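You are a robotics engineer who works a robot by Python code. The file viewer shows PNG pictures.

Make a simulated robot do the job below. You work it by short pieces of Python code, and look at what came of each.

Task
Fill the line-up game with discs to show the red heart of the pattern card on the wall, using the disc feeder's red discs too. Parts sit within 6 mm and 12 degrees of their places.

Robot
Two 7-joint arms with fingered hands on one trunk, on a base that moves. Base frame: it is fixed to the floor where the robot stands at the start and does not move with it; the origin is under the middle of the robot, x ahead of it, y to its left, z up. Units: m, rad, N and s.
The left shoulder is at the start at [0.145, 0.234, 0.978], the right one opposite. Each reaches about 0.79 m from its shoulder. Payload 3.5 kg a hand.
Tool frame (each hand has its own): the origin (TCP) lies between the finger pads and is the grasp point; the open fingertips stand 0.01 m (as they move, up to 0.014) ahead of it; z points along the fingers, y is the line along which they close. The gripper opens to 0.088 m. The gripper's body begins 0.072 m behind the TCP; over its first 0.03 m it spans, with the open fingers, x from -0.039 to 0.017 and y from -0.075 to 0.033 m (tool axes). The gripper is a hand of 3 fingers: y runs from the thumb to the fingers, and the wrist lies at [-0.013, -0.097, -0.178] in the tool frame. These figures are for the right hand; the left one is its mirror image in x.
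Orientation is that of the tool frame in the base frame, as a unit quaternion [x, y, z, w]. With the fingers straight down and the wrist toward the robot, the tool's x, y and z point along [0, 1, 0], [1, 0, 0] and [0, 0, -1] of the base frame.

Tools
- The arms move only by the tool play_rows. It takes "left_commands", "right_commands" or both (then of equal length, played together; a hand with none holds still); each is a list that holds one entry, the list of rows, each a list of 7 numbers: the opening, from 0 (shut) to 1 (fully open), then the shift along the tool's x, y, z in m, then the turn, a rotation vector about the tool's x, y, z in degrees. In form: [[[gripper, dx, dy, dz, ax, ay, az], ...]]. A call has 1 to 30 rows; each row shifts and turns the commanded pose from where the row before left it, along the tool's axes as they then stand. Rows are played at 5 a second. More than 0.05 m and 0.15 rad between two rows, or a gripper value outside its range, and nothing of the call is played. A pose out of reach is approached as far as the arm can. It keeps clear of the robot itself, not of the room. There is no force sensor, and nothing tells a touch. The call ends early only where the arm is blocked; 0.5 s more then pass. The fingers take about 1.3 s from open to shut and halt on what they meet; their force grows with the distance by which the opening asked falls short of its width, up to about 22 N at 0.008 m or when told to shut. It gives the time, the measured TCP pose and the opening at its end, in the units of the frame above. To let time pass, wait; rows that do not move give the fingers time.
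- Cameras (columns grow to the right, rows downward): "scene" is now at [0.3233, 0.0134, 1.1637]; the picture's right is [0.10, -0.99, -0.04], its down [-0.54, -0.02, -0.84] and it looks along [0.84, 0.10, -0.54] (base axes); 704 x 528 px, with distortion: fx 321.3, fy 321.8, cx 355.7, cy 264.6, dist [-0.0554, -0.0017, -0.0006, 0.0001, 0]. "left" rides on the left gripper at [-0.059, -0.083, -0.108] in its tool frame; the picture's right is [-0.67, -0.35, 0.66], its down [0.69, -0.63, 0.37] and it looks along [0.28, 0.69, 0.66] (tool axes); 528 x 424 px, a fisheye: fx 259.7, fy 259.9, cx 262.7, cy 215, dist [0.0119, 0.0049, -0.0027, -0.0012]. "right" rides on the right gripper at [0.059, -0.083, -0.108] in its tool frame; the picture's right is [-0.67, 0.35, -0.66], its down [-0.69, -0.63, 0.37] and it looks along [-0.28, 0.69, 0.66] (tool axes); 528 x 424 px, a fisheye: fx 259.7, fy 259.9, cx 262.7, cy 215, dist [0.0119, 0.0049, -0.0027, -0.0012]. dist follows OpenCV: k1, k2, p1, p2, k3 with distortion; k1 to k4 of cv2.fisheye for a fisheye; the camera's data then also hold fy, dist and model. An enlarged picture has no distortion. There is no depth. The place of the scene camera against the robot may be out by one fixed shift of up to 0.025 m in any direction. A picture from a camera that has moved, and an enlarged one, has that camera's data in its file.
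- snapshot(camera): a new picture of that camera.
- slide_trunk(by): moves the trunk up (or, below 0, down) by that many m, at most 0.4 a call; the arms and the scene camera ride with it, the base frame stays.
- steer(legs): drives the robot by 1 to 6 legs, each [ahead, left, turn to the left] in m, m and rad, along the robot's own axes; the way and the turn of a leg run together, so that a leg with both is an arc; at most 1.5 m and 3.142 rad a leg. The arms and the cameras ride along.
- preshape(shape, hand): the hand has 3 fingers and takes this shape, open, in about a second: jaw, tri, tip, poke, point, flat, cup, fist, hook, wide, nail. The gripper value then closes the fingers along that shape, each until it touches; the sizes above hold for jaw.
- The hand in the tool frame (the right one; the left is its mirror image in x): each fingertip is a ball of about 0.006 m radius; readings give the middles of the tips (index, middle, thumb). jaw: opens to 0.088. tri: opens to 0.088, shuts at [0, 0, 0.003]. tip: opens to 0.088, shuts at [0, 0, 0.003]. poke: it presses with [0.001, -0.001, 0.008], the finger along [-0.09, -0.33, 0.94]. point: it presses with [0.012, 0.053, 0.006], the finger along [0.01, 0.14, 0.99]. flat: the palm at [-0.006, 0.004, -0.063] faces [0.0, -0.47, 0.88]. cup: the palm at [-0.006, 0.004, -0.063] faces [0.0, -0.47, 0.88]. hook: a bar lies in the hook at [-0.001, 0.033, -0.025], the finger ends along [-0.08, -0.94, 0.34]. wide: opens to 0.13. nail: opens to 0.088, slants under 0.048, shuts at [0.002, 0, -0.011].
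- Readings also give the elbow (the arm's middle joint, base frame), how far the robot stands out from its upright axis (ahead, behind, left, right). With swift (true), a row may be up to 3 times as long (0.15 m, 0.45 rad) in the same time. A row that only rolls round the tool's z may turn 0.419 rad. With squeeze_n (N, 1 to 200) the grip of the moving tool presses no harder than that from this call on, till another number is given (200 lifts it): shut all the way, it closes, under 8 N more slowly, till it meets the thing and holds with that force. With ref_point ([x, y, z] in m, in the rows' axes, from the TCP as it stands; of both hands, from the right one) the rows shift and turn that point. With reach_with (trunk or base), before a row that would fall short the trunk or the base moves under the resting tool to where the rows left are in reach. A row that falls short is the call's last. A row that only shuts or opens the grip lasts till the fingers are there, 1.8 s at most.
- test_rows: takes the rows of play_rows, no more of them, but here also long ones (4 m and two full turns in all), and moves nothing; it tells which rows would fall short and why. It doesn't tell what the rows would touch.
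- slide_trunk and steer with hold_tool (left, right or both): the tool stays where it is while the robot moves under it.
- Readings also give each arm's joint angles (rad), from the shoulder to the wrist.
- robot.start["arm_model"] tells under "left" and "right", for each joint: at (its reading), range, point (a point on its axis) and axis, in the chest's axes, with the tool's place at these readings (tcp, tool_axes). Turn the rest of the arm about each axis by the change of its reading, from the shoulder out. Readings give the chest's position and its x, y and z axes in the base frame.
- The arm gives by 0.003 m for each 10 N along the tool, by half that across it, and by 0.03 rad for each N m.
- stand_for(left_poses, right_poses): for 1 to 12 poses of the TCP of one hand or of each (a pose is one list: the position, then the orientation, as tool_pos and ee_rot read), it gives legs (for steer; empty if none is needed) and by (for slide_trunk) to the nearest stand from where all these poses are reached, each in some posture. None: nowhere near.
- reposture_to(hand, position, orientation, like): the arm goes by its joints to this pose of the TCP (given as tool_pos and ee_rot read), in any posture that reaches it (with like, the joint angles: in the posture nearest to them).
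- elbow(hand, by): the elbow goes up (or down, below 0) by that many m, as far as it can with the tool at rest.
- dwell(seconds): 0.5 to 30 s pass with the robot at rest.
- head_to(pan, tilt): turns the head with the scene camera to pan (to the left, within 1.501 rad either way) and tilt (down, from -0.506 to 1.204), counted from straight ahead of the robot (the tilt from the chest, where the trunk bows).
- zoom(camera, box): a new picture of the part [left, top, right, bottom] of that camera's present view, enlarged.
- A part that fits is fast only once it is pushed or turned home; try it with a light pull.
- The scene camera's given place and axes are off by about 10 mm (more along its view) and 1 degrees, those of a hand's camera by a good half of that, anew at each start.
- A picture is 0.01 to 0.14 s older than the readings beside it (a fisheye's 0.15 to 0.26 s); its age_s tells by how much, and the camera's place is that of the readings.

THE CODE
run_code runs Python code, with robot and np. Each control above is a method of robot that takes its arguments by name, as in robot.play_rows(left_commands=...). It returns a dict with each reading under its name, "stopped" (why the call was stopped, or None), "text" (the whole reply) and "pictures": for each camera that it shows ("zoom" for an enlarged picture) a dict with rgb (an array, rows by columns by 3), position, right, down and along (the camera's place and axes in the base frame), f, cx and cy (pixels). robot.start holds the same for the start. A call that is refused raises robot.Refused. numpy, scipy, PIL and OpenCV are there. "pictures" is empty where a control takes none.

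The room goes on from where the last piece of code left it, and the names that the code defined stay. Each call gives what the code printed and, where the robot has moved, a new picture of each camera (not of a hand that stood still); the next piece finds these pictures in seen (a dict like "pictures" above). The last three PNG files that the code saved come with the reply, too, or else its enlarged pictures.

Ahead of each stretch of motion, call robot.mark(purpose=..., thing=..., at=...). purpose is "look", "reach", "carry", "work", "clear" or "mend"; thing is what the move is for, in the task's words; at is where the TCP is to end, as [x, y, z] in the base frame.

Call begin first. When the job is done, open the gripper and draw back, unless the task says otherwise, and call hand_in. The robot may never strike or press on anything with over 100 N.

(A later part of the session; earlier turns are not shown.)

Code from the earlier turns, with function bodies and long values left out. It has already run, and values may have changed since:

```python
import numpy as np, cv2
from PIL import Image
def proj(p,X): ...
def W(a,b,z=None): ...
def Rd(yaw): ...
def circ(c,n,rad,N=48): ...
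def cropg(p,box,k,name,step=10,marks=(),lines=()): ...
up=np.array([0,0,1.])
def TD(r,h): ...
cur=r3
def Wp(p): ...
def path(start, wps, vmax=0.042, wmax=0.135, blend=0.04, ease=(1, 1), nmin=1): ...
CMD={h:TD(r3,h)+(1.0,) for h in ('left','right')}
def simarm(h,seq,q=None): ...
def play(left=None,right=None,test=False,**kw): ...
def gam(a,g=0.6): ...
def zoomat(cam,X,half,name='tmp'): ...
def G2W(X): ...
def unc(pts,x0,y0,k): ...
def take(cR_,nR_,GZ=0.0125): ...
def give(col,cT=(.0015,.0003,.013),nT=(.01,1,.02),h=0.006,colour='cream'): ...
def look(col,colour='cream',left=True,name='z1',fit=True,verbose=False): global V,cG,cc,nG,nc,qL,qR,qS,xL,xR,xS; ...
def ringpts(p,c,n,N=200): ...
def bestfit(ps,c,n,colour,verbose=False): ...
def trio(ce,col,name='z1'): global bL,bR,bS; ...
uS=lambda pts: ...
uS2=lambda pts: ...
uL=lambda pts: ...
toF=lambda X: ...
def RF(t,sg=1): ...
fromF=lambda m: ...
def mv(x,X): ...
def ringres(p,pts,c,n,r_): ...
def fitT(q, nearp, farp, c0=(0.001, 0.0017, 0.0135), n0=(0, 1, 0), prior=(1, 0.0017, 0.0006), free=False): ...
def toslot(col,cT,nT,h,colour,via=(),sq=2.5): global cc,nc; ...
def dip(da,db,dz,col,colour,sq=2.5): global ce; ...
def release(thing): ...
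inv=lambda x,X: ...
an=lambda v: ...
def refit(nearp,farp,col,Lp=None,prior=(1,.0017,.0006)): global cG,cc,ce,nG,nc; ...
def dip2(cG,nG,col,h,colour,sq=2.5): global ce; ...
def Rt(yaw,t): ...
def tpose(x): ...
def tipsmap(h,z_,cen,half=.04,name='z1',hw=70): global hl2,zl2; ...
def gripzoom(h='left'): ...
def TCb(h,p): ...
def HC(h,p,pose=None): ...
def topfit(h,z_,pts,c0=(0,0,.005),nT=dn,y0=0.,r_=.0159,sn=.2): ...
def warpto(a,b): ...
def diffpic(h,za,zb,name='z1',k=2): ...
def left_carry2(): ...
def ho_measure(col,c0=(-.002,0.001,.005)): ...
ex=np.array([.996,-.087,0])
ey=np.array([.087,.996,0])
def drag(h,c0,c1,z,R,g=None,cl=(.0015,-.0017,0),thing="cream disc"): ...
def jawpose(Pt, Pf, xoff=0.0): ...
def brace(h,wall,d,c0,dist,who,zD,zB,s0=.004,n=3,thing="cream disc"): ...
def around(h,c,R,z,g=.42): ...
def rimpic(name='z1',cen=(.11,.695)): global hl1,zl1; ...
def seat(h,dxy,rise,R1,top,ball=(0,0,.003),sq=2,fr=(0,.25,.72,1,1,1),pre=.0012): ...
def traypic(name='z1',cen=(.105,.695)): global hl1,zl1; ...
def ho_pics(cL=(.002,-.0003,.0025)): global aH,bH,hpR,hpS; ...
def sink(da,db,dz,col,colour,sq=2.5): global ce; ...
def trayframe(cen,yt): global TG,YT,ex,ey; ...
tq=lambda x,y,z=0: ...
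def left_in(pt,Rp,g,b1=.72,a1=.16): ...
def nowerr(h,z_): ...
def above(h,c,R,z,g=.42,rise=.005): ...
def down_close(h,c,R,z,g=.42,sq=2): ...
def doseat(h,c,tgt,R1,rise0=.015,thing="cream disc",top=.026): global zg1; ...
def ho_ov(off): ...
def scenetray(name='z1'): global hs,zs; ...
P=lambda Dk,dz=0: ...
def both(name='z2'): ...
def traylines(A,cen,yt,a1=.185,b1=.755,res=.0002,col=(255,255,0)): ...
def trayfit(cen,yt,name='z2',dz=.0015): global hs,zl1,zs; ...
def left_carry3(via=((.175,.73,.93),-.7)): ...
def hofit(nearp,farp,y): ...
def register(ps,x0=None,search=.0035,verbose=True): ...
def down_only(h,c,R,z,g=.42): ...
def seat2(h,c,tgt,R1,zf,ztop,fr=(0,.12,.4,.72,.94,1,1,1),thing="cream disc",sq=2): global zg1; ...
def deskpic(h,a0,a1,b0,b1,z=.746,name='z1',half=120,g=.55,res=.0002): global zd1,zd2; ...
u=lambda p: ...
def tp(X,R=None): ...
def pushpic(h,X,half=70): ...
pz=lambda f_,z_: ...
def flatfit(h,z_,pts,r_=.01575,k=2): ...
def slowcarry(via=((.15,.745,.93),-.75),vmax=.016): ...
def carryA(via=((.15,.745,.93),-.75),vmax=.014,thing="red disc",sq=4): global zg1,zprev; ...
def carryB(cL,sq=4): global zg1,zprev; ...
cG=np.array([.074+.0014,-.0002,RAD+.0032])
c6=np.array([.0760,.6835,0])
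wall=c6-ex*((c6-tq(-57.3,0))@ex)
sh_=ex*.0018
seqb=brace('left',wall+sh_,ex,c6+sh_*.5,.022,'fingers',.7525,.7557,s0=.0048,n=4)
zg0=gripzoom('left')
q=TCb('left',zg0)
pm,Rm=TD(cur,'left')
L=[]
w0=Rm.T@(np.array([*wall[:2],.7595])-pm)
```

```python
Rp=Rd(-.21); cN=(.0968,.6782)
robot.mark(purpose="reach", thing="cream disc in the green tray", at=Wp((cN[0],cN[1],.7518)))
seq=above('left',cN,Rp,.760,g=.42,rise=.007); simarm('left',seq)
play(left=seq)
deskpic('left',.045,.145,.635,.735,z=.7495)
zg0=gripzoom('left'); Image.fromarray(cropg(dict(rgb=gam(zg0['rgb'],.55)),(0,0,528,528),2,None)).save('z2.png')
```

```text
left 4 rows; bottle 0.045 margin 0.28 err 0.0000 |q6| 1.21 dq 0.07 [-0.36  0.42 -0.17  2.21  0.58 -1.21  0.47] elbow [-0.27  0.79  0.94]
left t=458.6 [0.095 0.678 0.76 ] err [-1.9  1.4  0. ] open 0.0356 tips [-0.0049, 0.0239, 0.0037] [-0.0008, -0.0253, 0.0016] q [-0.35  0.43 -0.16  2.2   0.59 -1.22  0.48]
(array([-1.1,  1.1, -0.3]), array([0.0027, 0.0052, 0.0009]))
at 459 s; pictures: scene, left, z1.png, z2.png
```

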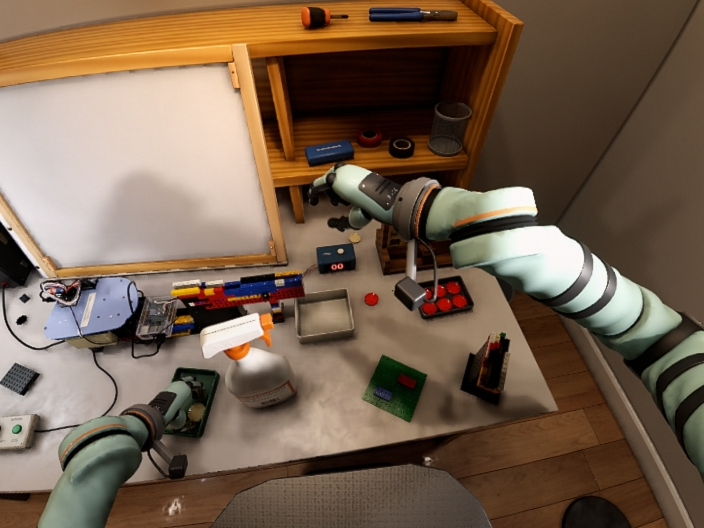

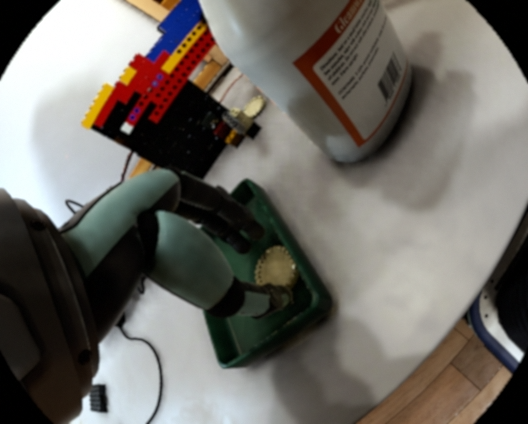

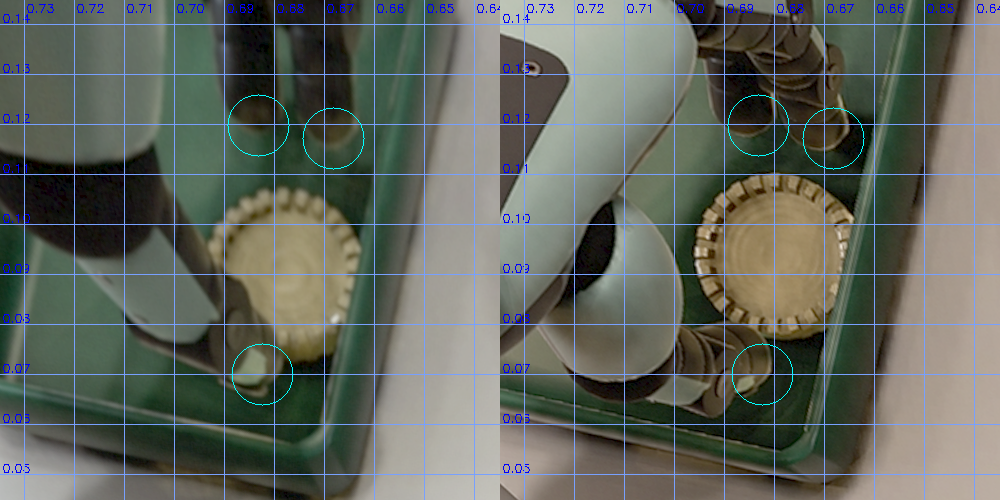

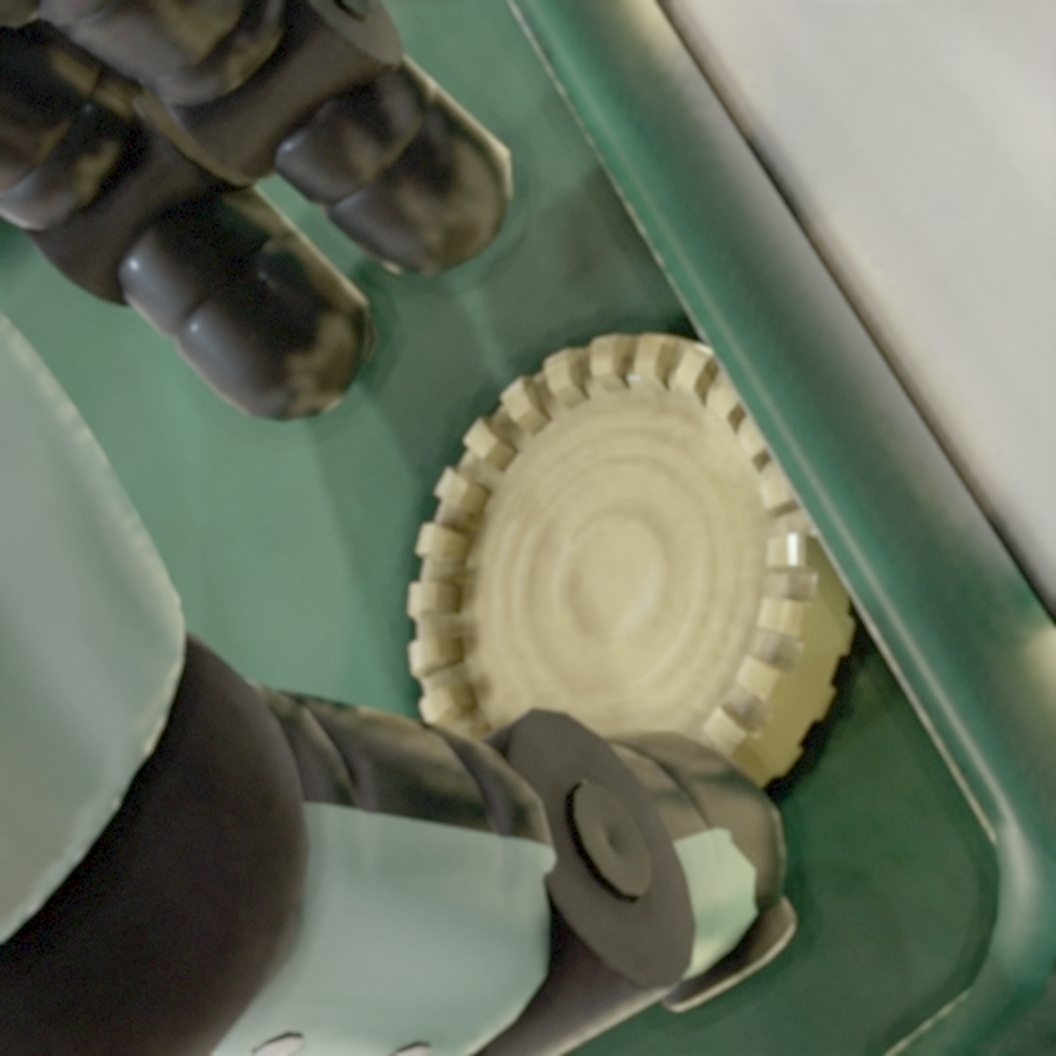

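```python
pts=[(424,712),(411,655),(410,598),(418,540),(438,484),(466,434),(503,392),(546,361),(592,341),(640,336),(806,552),(801,620),(779,685),(742,745)]
cf=flatfit('left',zg0,pts); c,n=topfit('left',zg0,unc(pts,0,0,2),c0=(0,-.003,.014),y0=cf[1])
pm,Rm=TD(cur,'left'); print(pm+Rm@cf)
```

```text
flat fit [ 0.41 -2.58 14.97] rms 1.01
disc in tool [ 0.38 -2.51 14.92] [-0.005 -0.036 -0.999] r 15.44 rms 0.62
[0.0925 0.679  0.745 ]
at 459 s; pictures: none, as the robot has not moved
```

```python
p,R,_=CMD['left']; cN=(p+R@np.array([.0005,-.0024,0]))[:2]
down_only('left',cN,Rp,.7515,g=.41)
zg0=gripzoom('left'); print(nowerr('left',zg0)); Image.fromarray(cropg(dict(rgb=gam(zg0['rgb'],.55)),(0,0,528,528),2,None)).save('z1.png')
```

```text
left t=459.7 [0.0932 0.6766 0.7536] err [-1.5  0.5  2.1] open 0.0363 tips [-0.0048, 0.0232, 0.0034] [-0.0008, -0.0253, 0.0016] q [-0.36  0.42 -0.18  2.18  0.56 -1.18  0.46]
(array([-1.1,  0.5,  3. ]), array([ 0.0027, -0.0025,  0.0007]))
at 460 s; pictures: scene, left, z1.png
```

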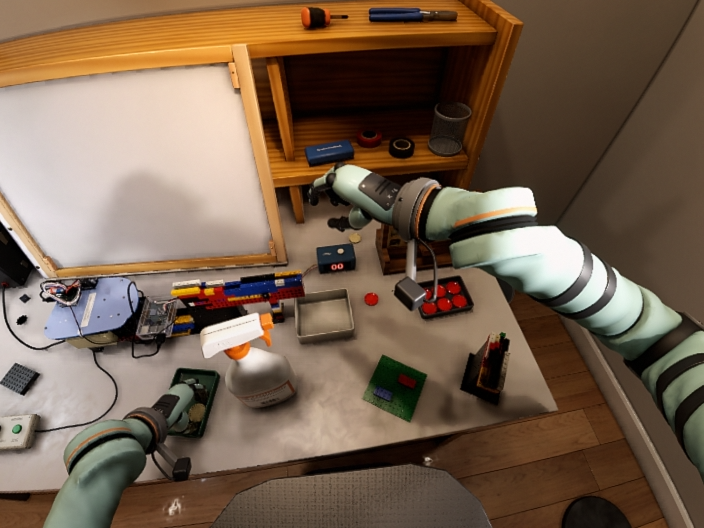

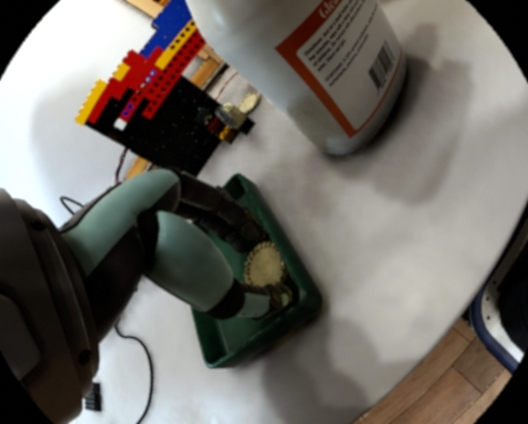

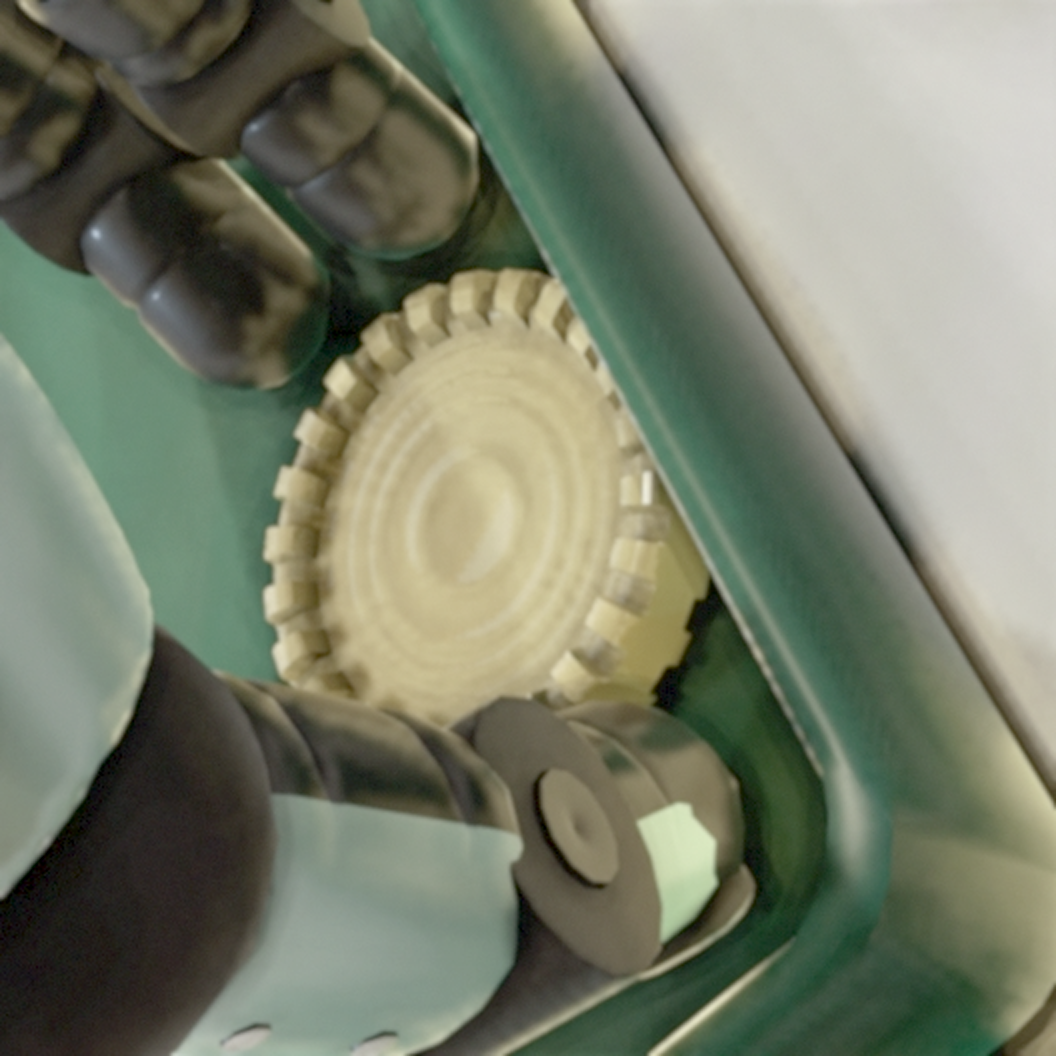

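```python
pts=[(277,660),(264,602),(265,542),(275,482),(297,425),(327,374),(364,331),(406,298),(452,276),(500,270),(661,495),(657,565),(637,630),(600,690)]
cf=flatfit('left',zg0,pts)
p,R,_=CMD['left']
play(left=[(p,R,0),(p,R,0),(p+up*.0005,R,0)],squeeze_n=2)
zg1=gripzoom('left'); print(nowerr('left',zg1),cur['left_fingertips']); Image.fromarray(cropg(dict(rgb=gam(zg1['rgb'],.55)),(0,0,528,528),2,None)).save('z1.png')
P_=trayfit((.115,.694),-.23,dz=.002)
```

```text
flat fit [ 0.52 -2.98  4.29] rms 1.14
left t=461.1 [0.093  0.6768 0.7539] err [-1.8  0.7  1.9] open 0.0252 tips [-0.0049, 0.0184, 0.0046] [-0.0003, -0.0218, 0.0028] q [-0.36  0.42 -0.17  2.18  0.57 -1.19  0.46]
(array([-1.5,  0.6,  2.7]), array([ 0.0023,  0.0025, -0.001 ])) [[-0.0049, 0.0184, 0.0046], [0.0086, 0.0196, 0.0049], [-0.0003, -0.0218, 0.0028]]
[[0.18   0.7201]
 [0.1616 0.6418]
 [0.05   0.6679]
 [0.0684 0.7462]]
at 461 s; pictures: scene, left, z1.png, z2.png
```

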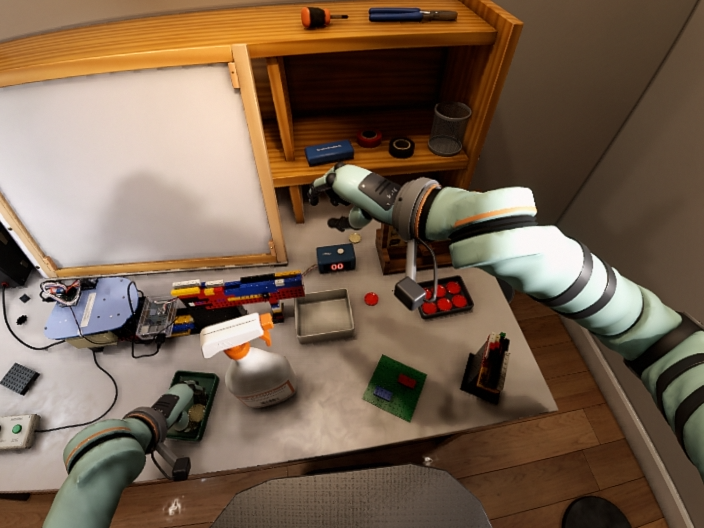

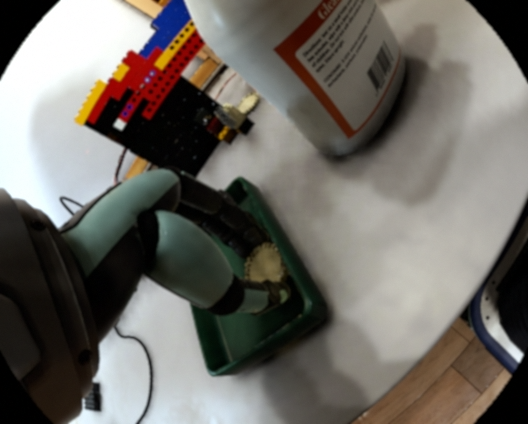

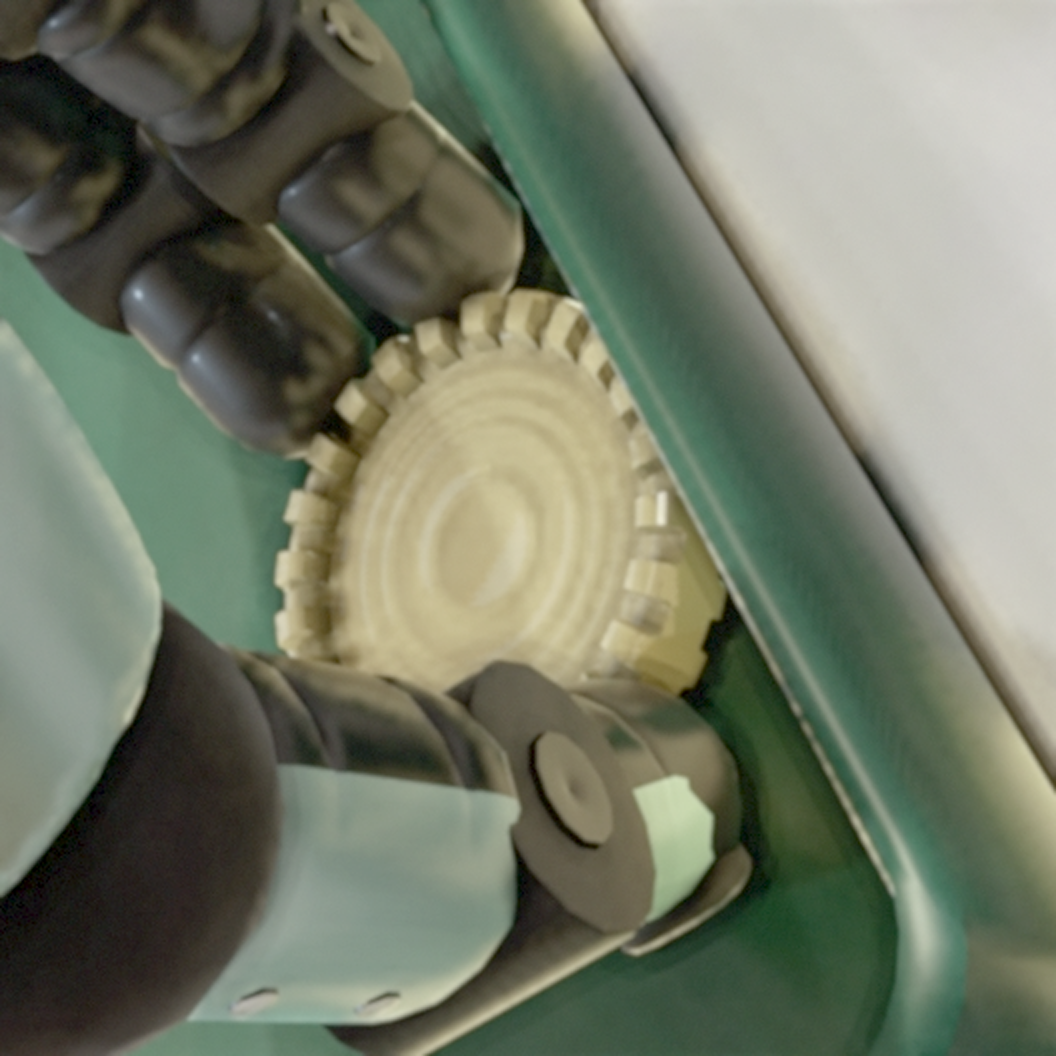

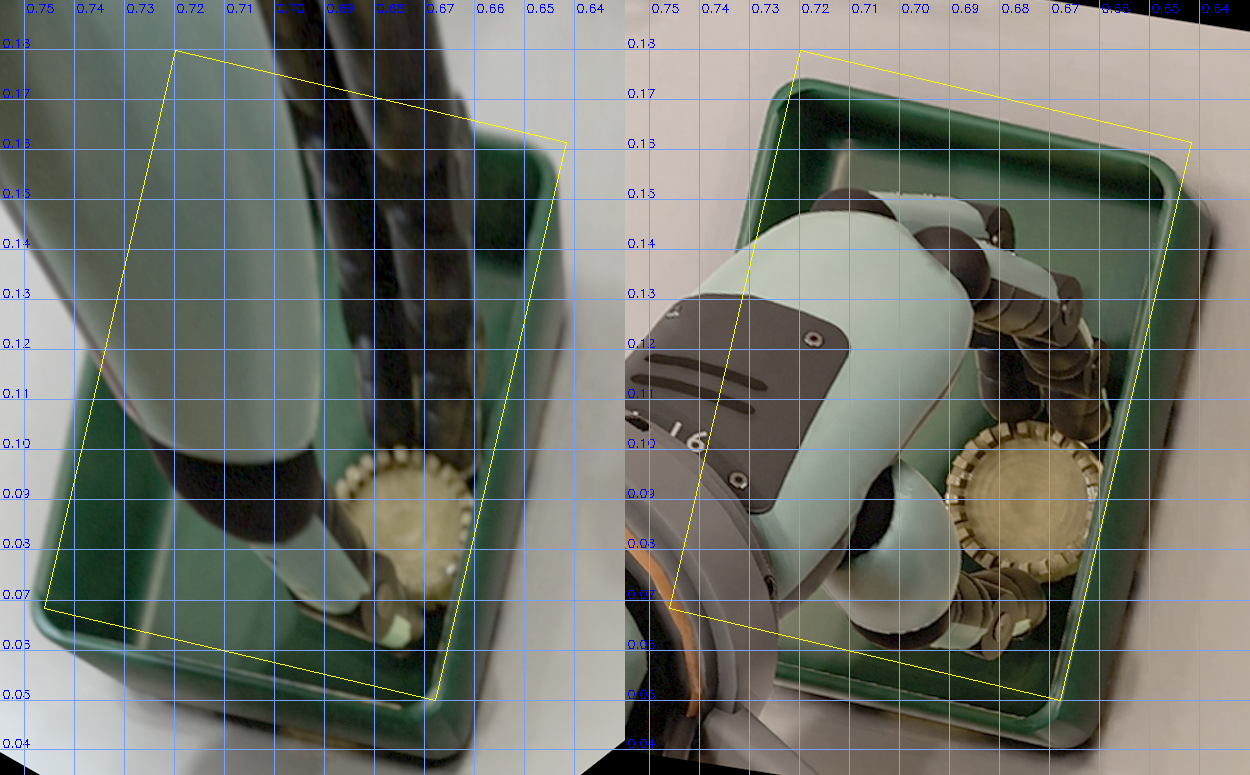

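```python
pts=[(276,628),(276,567),(285,505),(308,448),(337,397),(374,352),(416,322),(462,297),(510,290),(676,515),(675,585),(654,650)]
cf=flatfit('left',zg1,pts); c,n=topfit('left',zg1,unc(pts,0,0,2),y0=-.0012)
P_=trayfit((.109,.6958),-.23,dz=.002)
```

```text
flat fit [ 0.27 -4.49  3.34] rms 1.15
disc in tool [ 2.59 -1.24  7.55] [ 0.004 -0.038 -0.999] r 16.01 rms 0.75
[[0.174  0.7219]
 [0.1556 0.6436]
 [0.044  0.6697]
 [0.0624 0.748 ]]
at 461 s; pictures: z2.png
```

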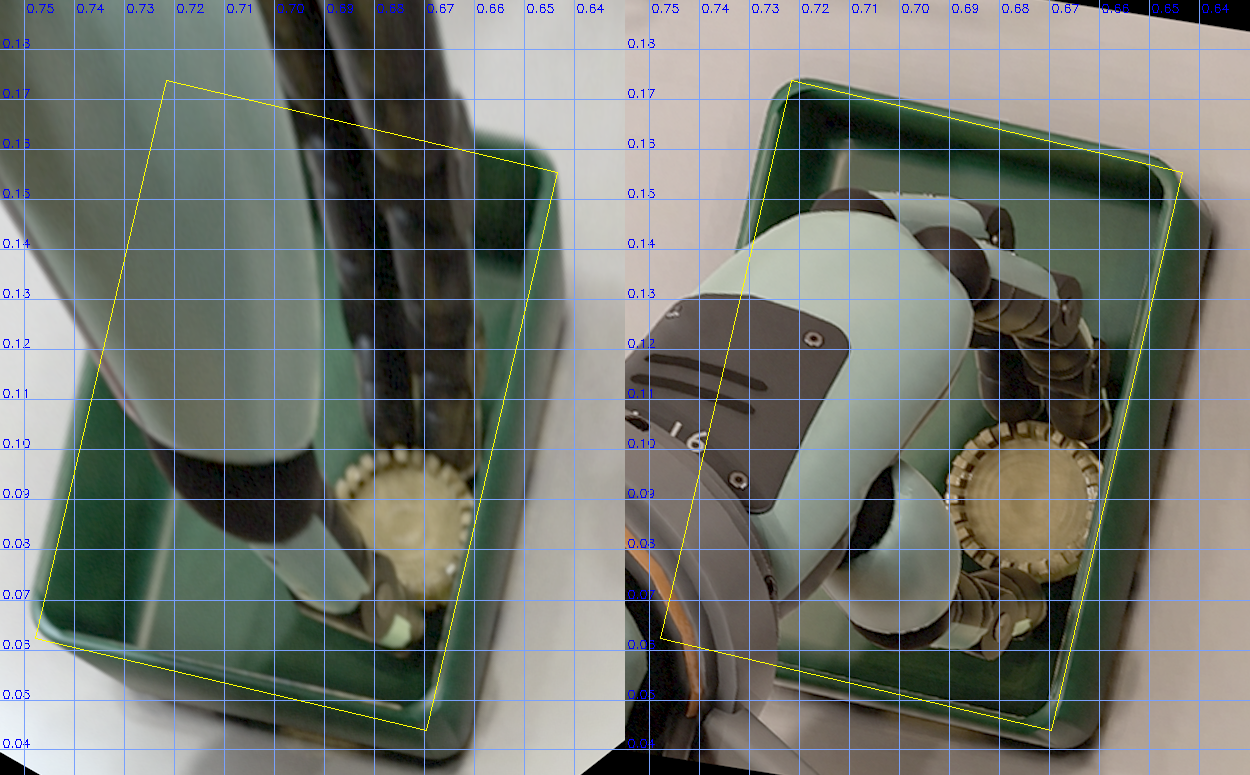

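```python
p,R,_=CMD['left']; R1=Rd(-.12); tgt=np.array([.1660,.7130]); pe=np.array([*tgt,0])-R1@np.array([.002,-.0014,0])
robot.mark(purpose="work", thing="cream disc, seated deeper in the fingers on a corner", at=Wp(pe+up*.7668))
s0=[(p+up*.002,R,0),(p+up*.005,R,0)]
m1=p+(pe-p)*.15; m1[2]=.765; m2=p+(pe-p)*.45; m2[2]=.7745
seq=s0+path(s0[-1],[(m1,R,0),(m2,Rd(-.17),0),(pe+up*.7745,R1,0)],vmax=.011,blend=.01,ease=(.6,1))
for s_ in seq: print(np.round(s_[0],4))
zprev=zg1; play(left=seq,squeeze_n=2)
zg1=gripzoom('left'); diffpic('left',zprev,zg1,'z2',k=1)
deskpic('left',.115,.215,.66,.77,z=.7595)
```

```text
[0.0947 0.6761 0.754 ]
[0.0947 0.6761 0.757 ]
[0.0992 0.6782 0.7603]
[0.1077 0.6823 0.7655]
[0.1166 0.6866 0.7698]
[0.1259 0.691  0.7731]
[0.1354 0.6956 0.7745]
[0.1452 0.7003 0.7745]
[0.155  0.705  0.7745]
[0.1639 0.7093 0.7745]
[0.1672 0.7108 0.7745]
left t=463.8 [0.1667 0.711  0.7752] err [-0.4  0.1  0.7] open 0.0264 tips [-0.0052, 0.0187, 0.0041] [-0.0003, -0.0218, 0.0028] q [-0.14  0.46 -0.07  2.06  0.71 -1.33  0.55]
(array([-1.3,  1.5,  1.6]), array([ 0.001 ,  0.0068, -0.0034]))
at 464 s; pictures: scene, left, z2.png, z1.png
```

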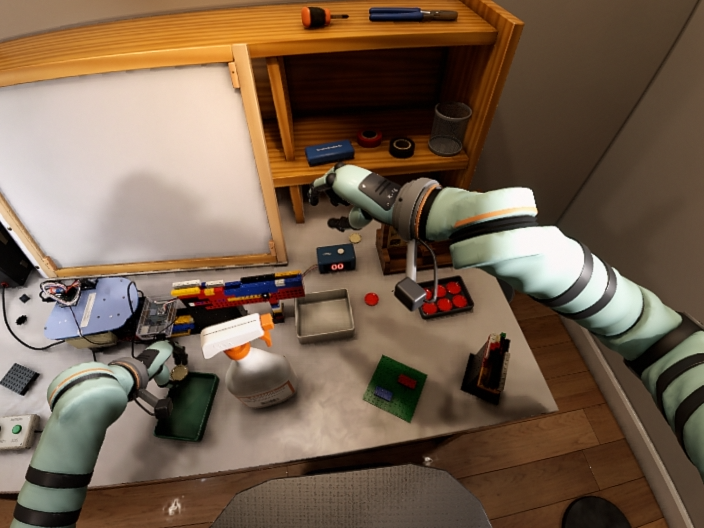

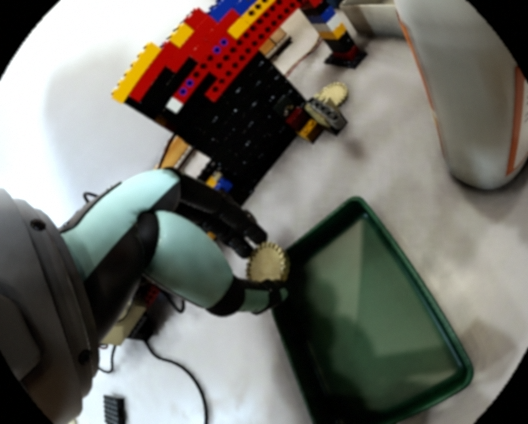

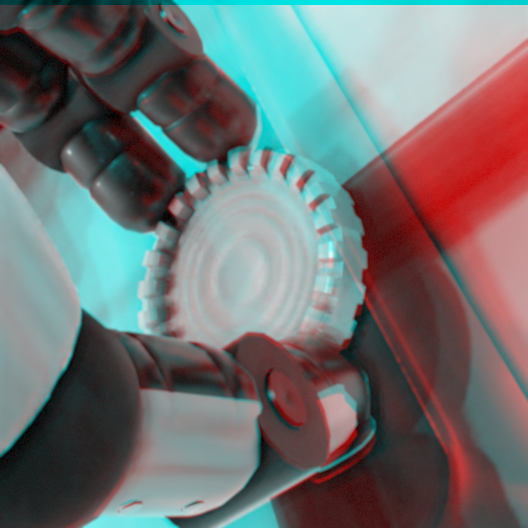

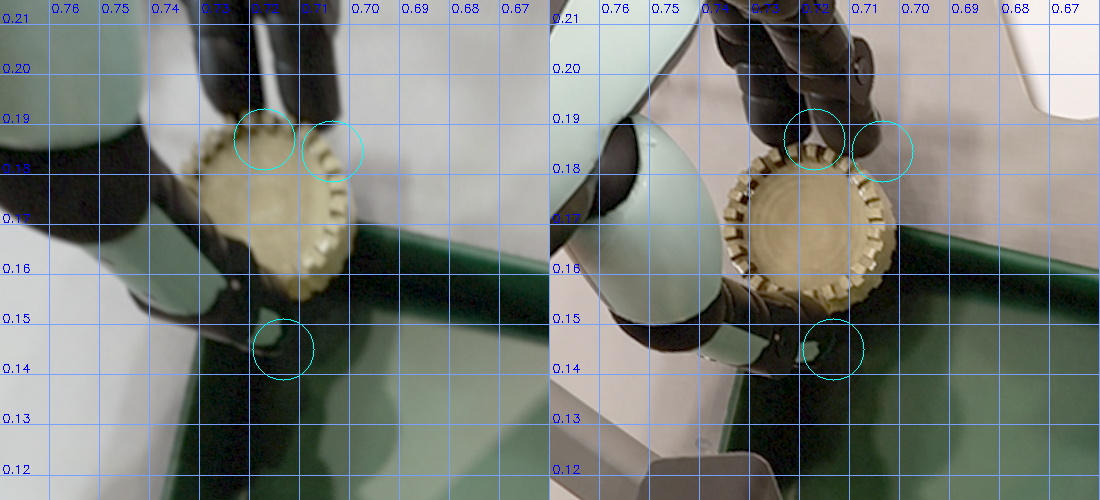

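```python
p,R,_=CMD['left']; zprev=zg1; p=p+np.array([0,.001,0])
play(left=[(np.array([p[0],p[1],z_]),R,0) for z_ in (.7725,.770,.768,.7668)],squeeze_n=2)
zg1=gripzoom('left'); print(nowerr('left',zg1),cur['left_fingertips']); Image.fromarray(cropg(dict(rgb=gam(zg1['rgb'],.55)),(0,0,528,528),2,None)).save('z1.png'); diffpic('left',zprev,zg1,'z2',k=1)
```

```text
left t=464.8 [0.167  0.7119 0.7664] err [-0.2  0.  -0.4] open 0.026 tips [-0.005, 0.0184, 0.0046] [-0.0003, -0.0218, 0.0028] q [-0.14  0.45 -0.08  2.04  0.69 -1.3   0.53]
(array([-1.2,  0. ,  1.1]), array([ 0.0024,  0.0065, -0.004 ])) [[-0.005, 0.0184, 0.0046], [0.0086, 0.0196, 0.0049], [-0.0003, -0.0218, 0.0028]]
at 465 s; pictures: scene, left, z1.png, z2.png
```

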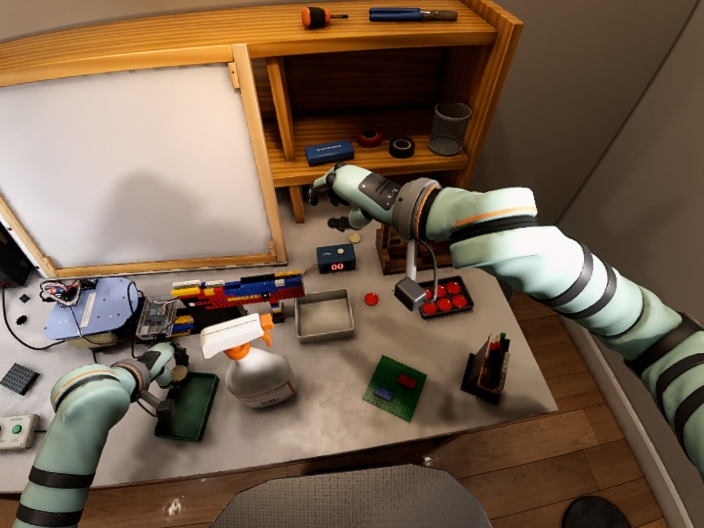

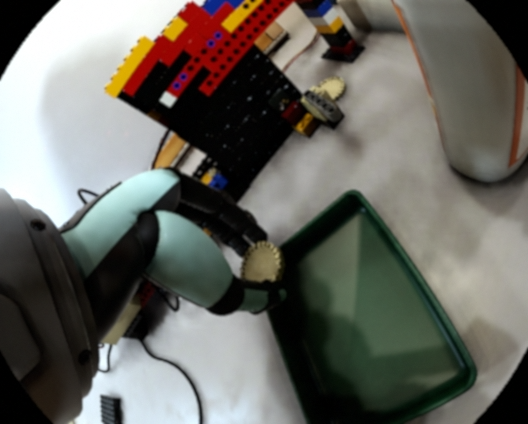

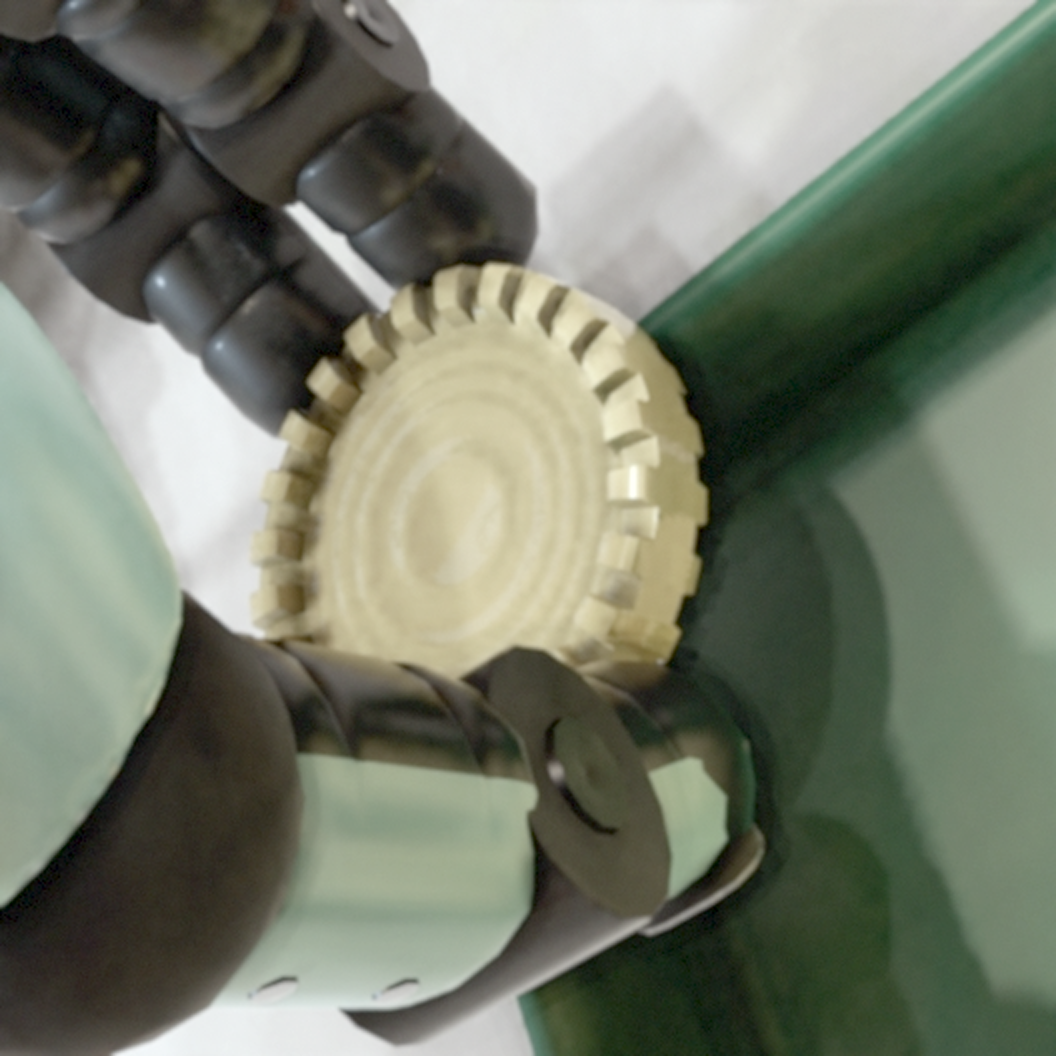

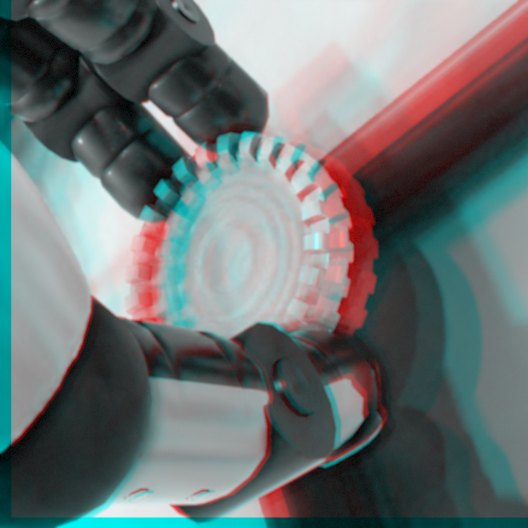

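```python
pts=[(251,607),(252,546),(262,484),(281,425),(308,373),(346,327),(388,296),(435,272),(484,263),(528,273),(568,290),(606,325),(629,370),(641,425),(645,487),(638,553),(616,620)]
cf=flatfit('left',zg1,pts); c,n=topfit('left',zg1,unc(pts,0,0,2),y0=-.0012)
```

```text
flat fit [ 2.23 -1.78  2.15] rms 1.02
disc in tool [ 2.55 -1.14  2.87] [ 0.001 -0.02  -1.   ] r 15.68 rms 0.74
at 465 s; pictures: none, as the robot has not moved
```

```python
carryA(via=((.185,.72,.93),-.55),vmax=.013,thing="cream disc")
```

```text
left 16 rows; bottle 0.066 margin 0.28 err 0.0001 |q6| 1.30 dq 0.07 [ 0.06  0.84  0.1   2.23  1.49 -1.67  0.49] elbow [-0.13  0.9   0.99]
left t=469.0 [0.1849 0.7219 0.9294] err [-0.1  1.9 -0.6] open 0.0256 tips [-0.0055, 0.0167, 0.0037] [-0.0002, -0.02, 0.0017] q [ 0.06  0.83  0.1   2.22  1.48 -1.67  0.48]
at 469 s; pictures: scene, left, z1.png
```

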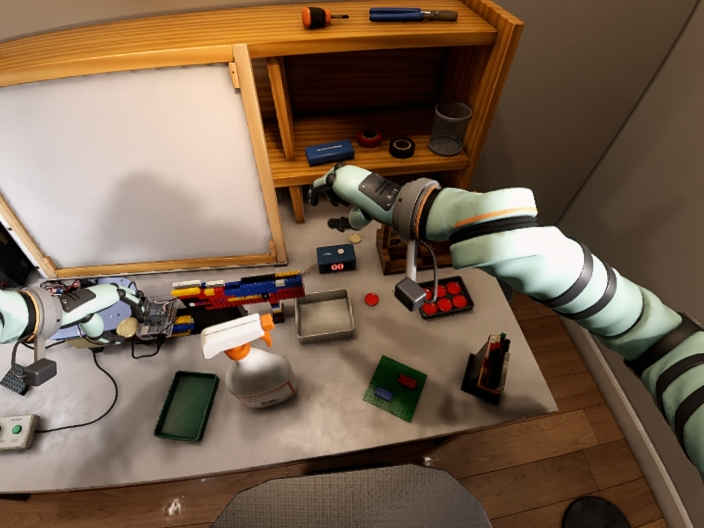

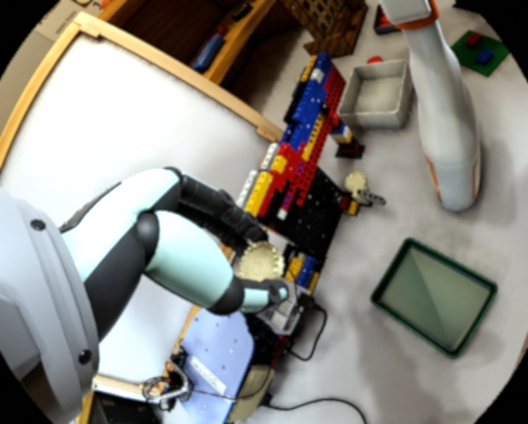

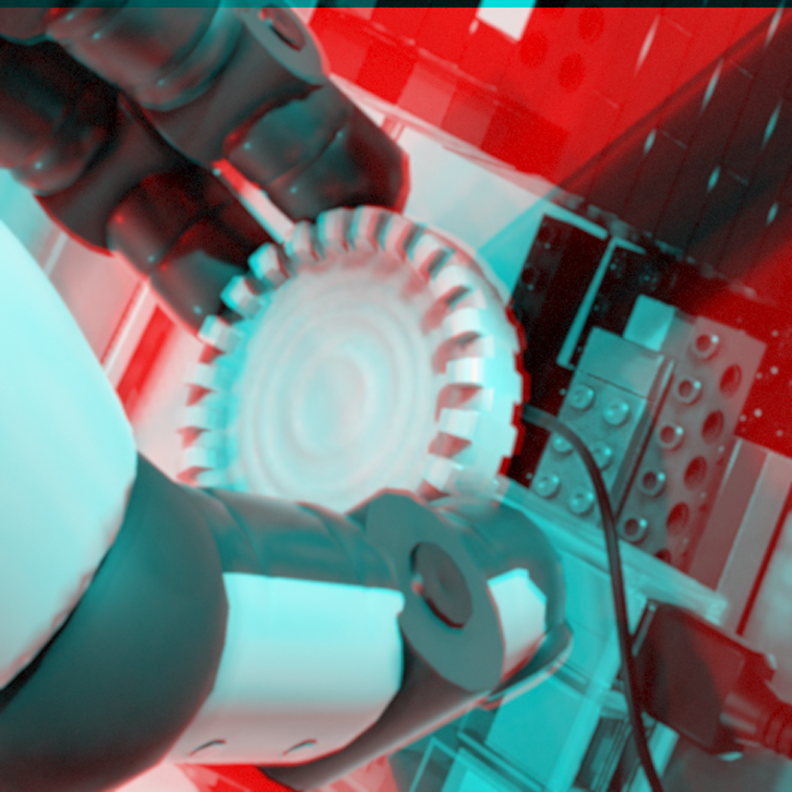

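```python
fv1=zoomat('left',W(.24,.57,.76),60); fv1c=HC('left',fv1,TD(cur,'left'))
carryB((.0026,-.0012,.0025))
```

```text
27
left t=474.8 [0.2511 0.4296 1.05  ] err [ 1.1 -0.4  0. ] open 0.0256 tips [-0.0055, 0.0167, 0.0037] [-0.0002, -0.02, 0.0017] q [ 0.85  0.48 -0.33  1.63  2.   -1.62  0.87]
nominal in right frame [ 1.2  5.5 50.6] [ 0.  1. -0.]
by measured poses [-1.9  3.2 51.1]
at 475 s; pictures: scene, left, z2.png, z1.png
```

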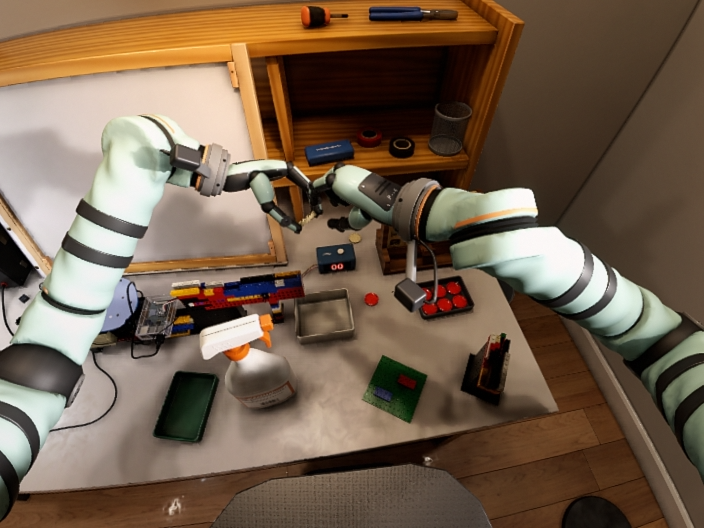

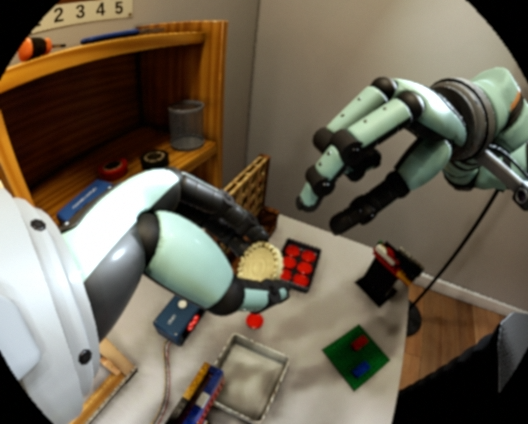

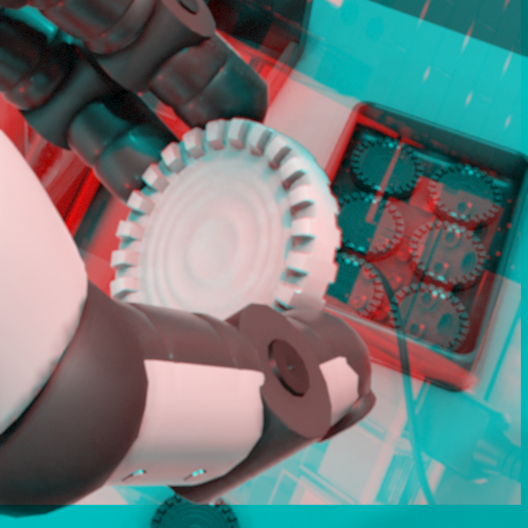

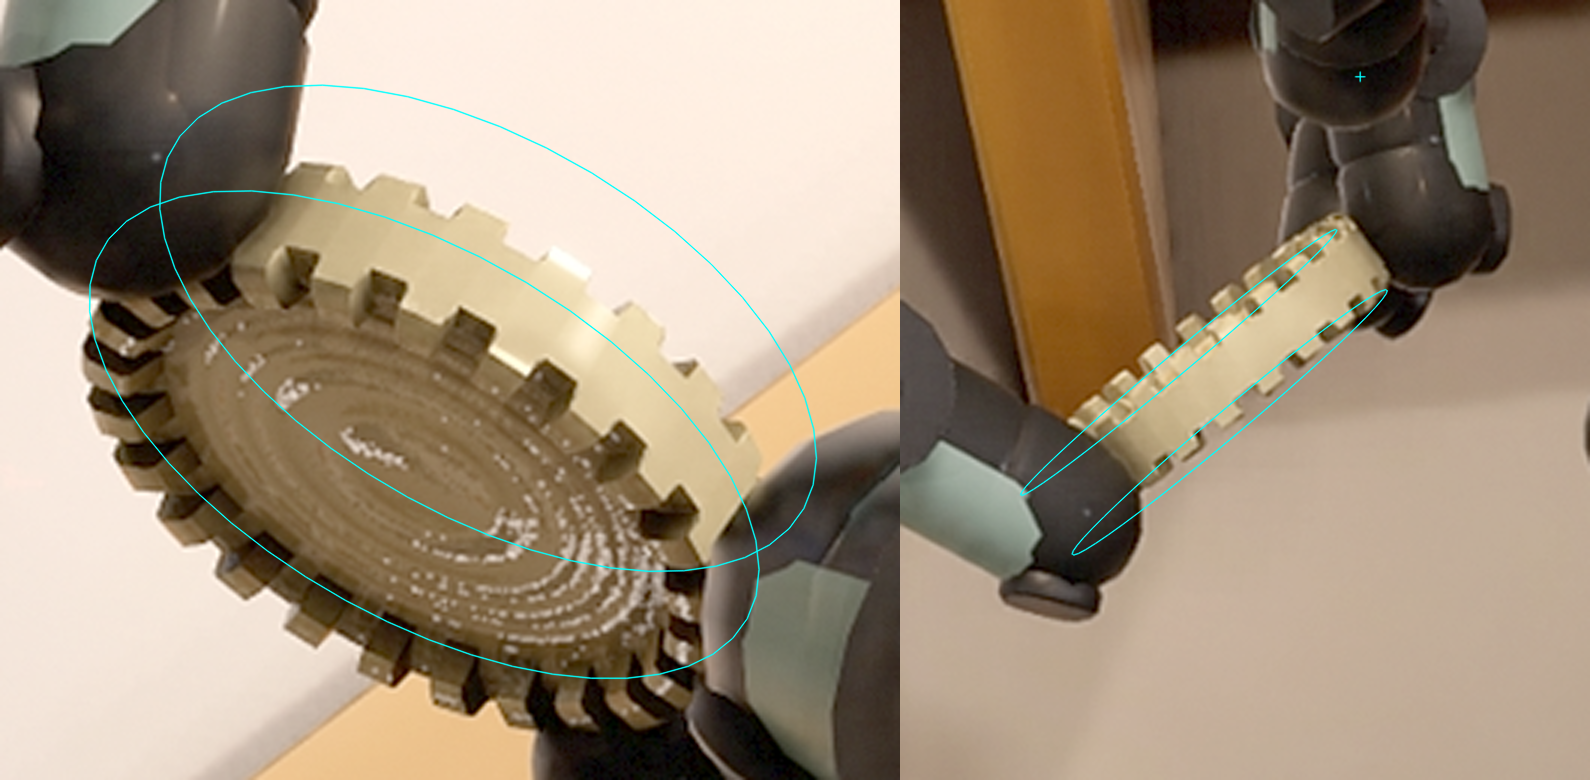

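```python
nearp=[(83,348),(90,402),(115,460),(160,515),(190,545),(218,572),(248,598),(287,626),(318,648),(358,672),(392,686),(432,704),(468,714),(505,725),(570,727),(630,728),(668,720),(92,310),(270,280),(335,290),(420,318),(510,365),(585,420),(650,490)]
farp=[(302,163),(343,167),(382,175),(422,186),(465,203),(503,222),(553,247),(588,267),(630,302),(660,325),(692,360),(718,392),(742,425),(757,455)]
c,n=hofit(nearp,farp,.0040)
```

```text
c [-1.2   4.51 55.69] n [-0.016  1.    -0.016] r 15.89 t 5.92 rms 0.90
c [-0.97  4.14 55.04] n [-0.016  1.    -0.017] r 15.86 t 5.88 rms 0.91
(array([-0.1,  2. ,  0.1]), array([ 0.0004, -0.0019, -0.0025]))
at 475 s; pictures: none, as the robot has not moved
```

```python
take((.0002,.0046,.0558),(-.01,1,-.01),GZ=.0120)
```

```text
right t=476.2 [0.2468 0.4265 1.0514] err [ 0.5 -0.   0.2] open 0.0218 tips [0.0002, 0.0176, 0.0038] [0.0001, -0.0187, 0.0033] q [ 0.7   0.6  -0.66  2.17  0.68 -0.95  0.76]
right t=477.7 [0.2454 0.4281 1.0521] err [-0.9  1.6  0.9] open 0.0002 tips [0.0006, 0.0059, 0.004] [0.0, -0.0091, 0.003] q [ 0.7   0.6  -0.66  2.17  0.68 -0.95  0.76]
at 478 s; pictures: scene, right, z1.png
```

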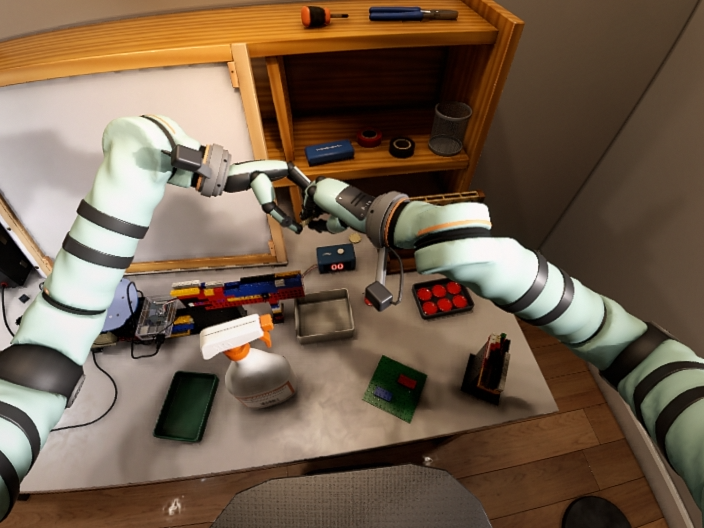

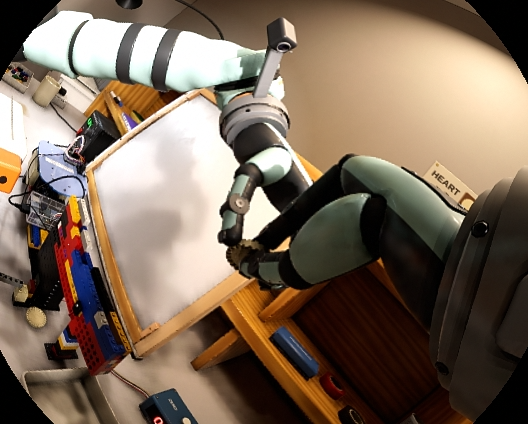

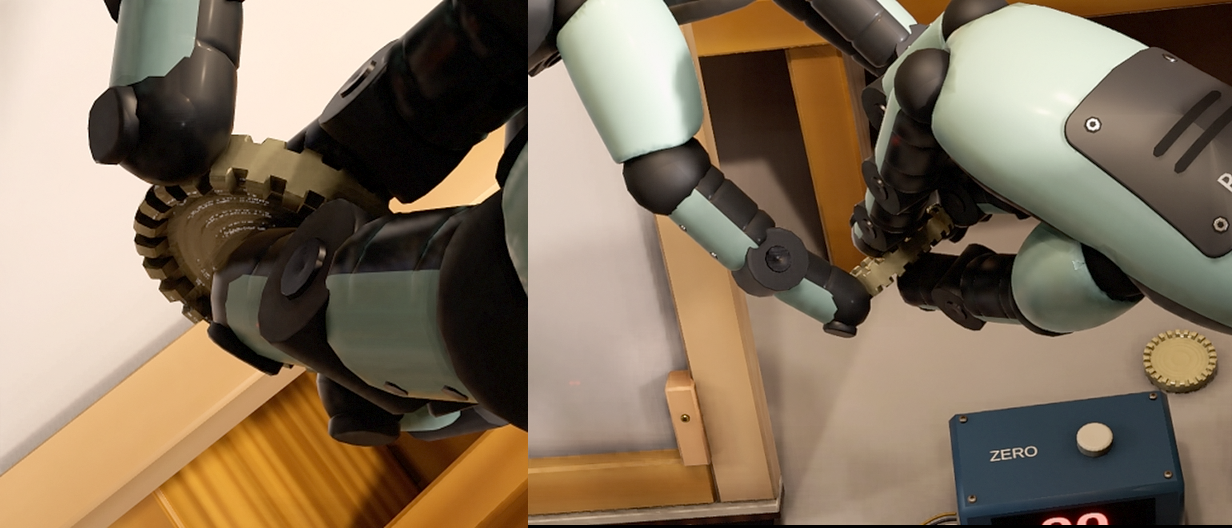

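```python
give(1,cT=(-.0003,.0000,.0122),nT=(.03,1,.04),h=.006,colour='cream')
look(1,'cream',fit=False); trio(G2W(cG),1,'z2')
```

```text
left t=480.0 [0.2809 0.462  1.0446] err [ 1.2  1.9 -1.8] open 0.0396 tips [-0.0046, 0.0271, 0.0041] [-0.0002, -0.0263, 0.0034] q [ 0.88  0.52 -0.3   1.48  2.09 -1.67  0.76]
right 11 rows; bottle 0.096 margin 0.34 err 0.0002 |q6| 0.98 dq 0.12 [ 0.97  0.56 -0.6   1.47  1.   -1.63  1.21] elbow [0.06 0.08 1.06]
right t=482.7 [0.3957 0.2504 0.9573] err [1.4 0.1 1.9] open 0.0002 tips [0.0008, 0.0056, 0.004] [0.0007, -0.01, 0.0023] q [ 0.98  0.55 -0.6   1.46  1.   -1.62  1.2 ]
disc mm [ 1.72  2.18 22.98] n [ 0.004  1.    -0.006] foot w 2.09 h 6.98 med 0.00
at 483 s; pictures: scene, right, left, z1.png, z2.png
```

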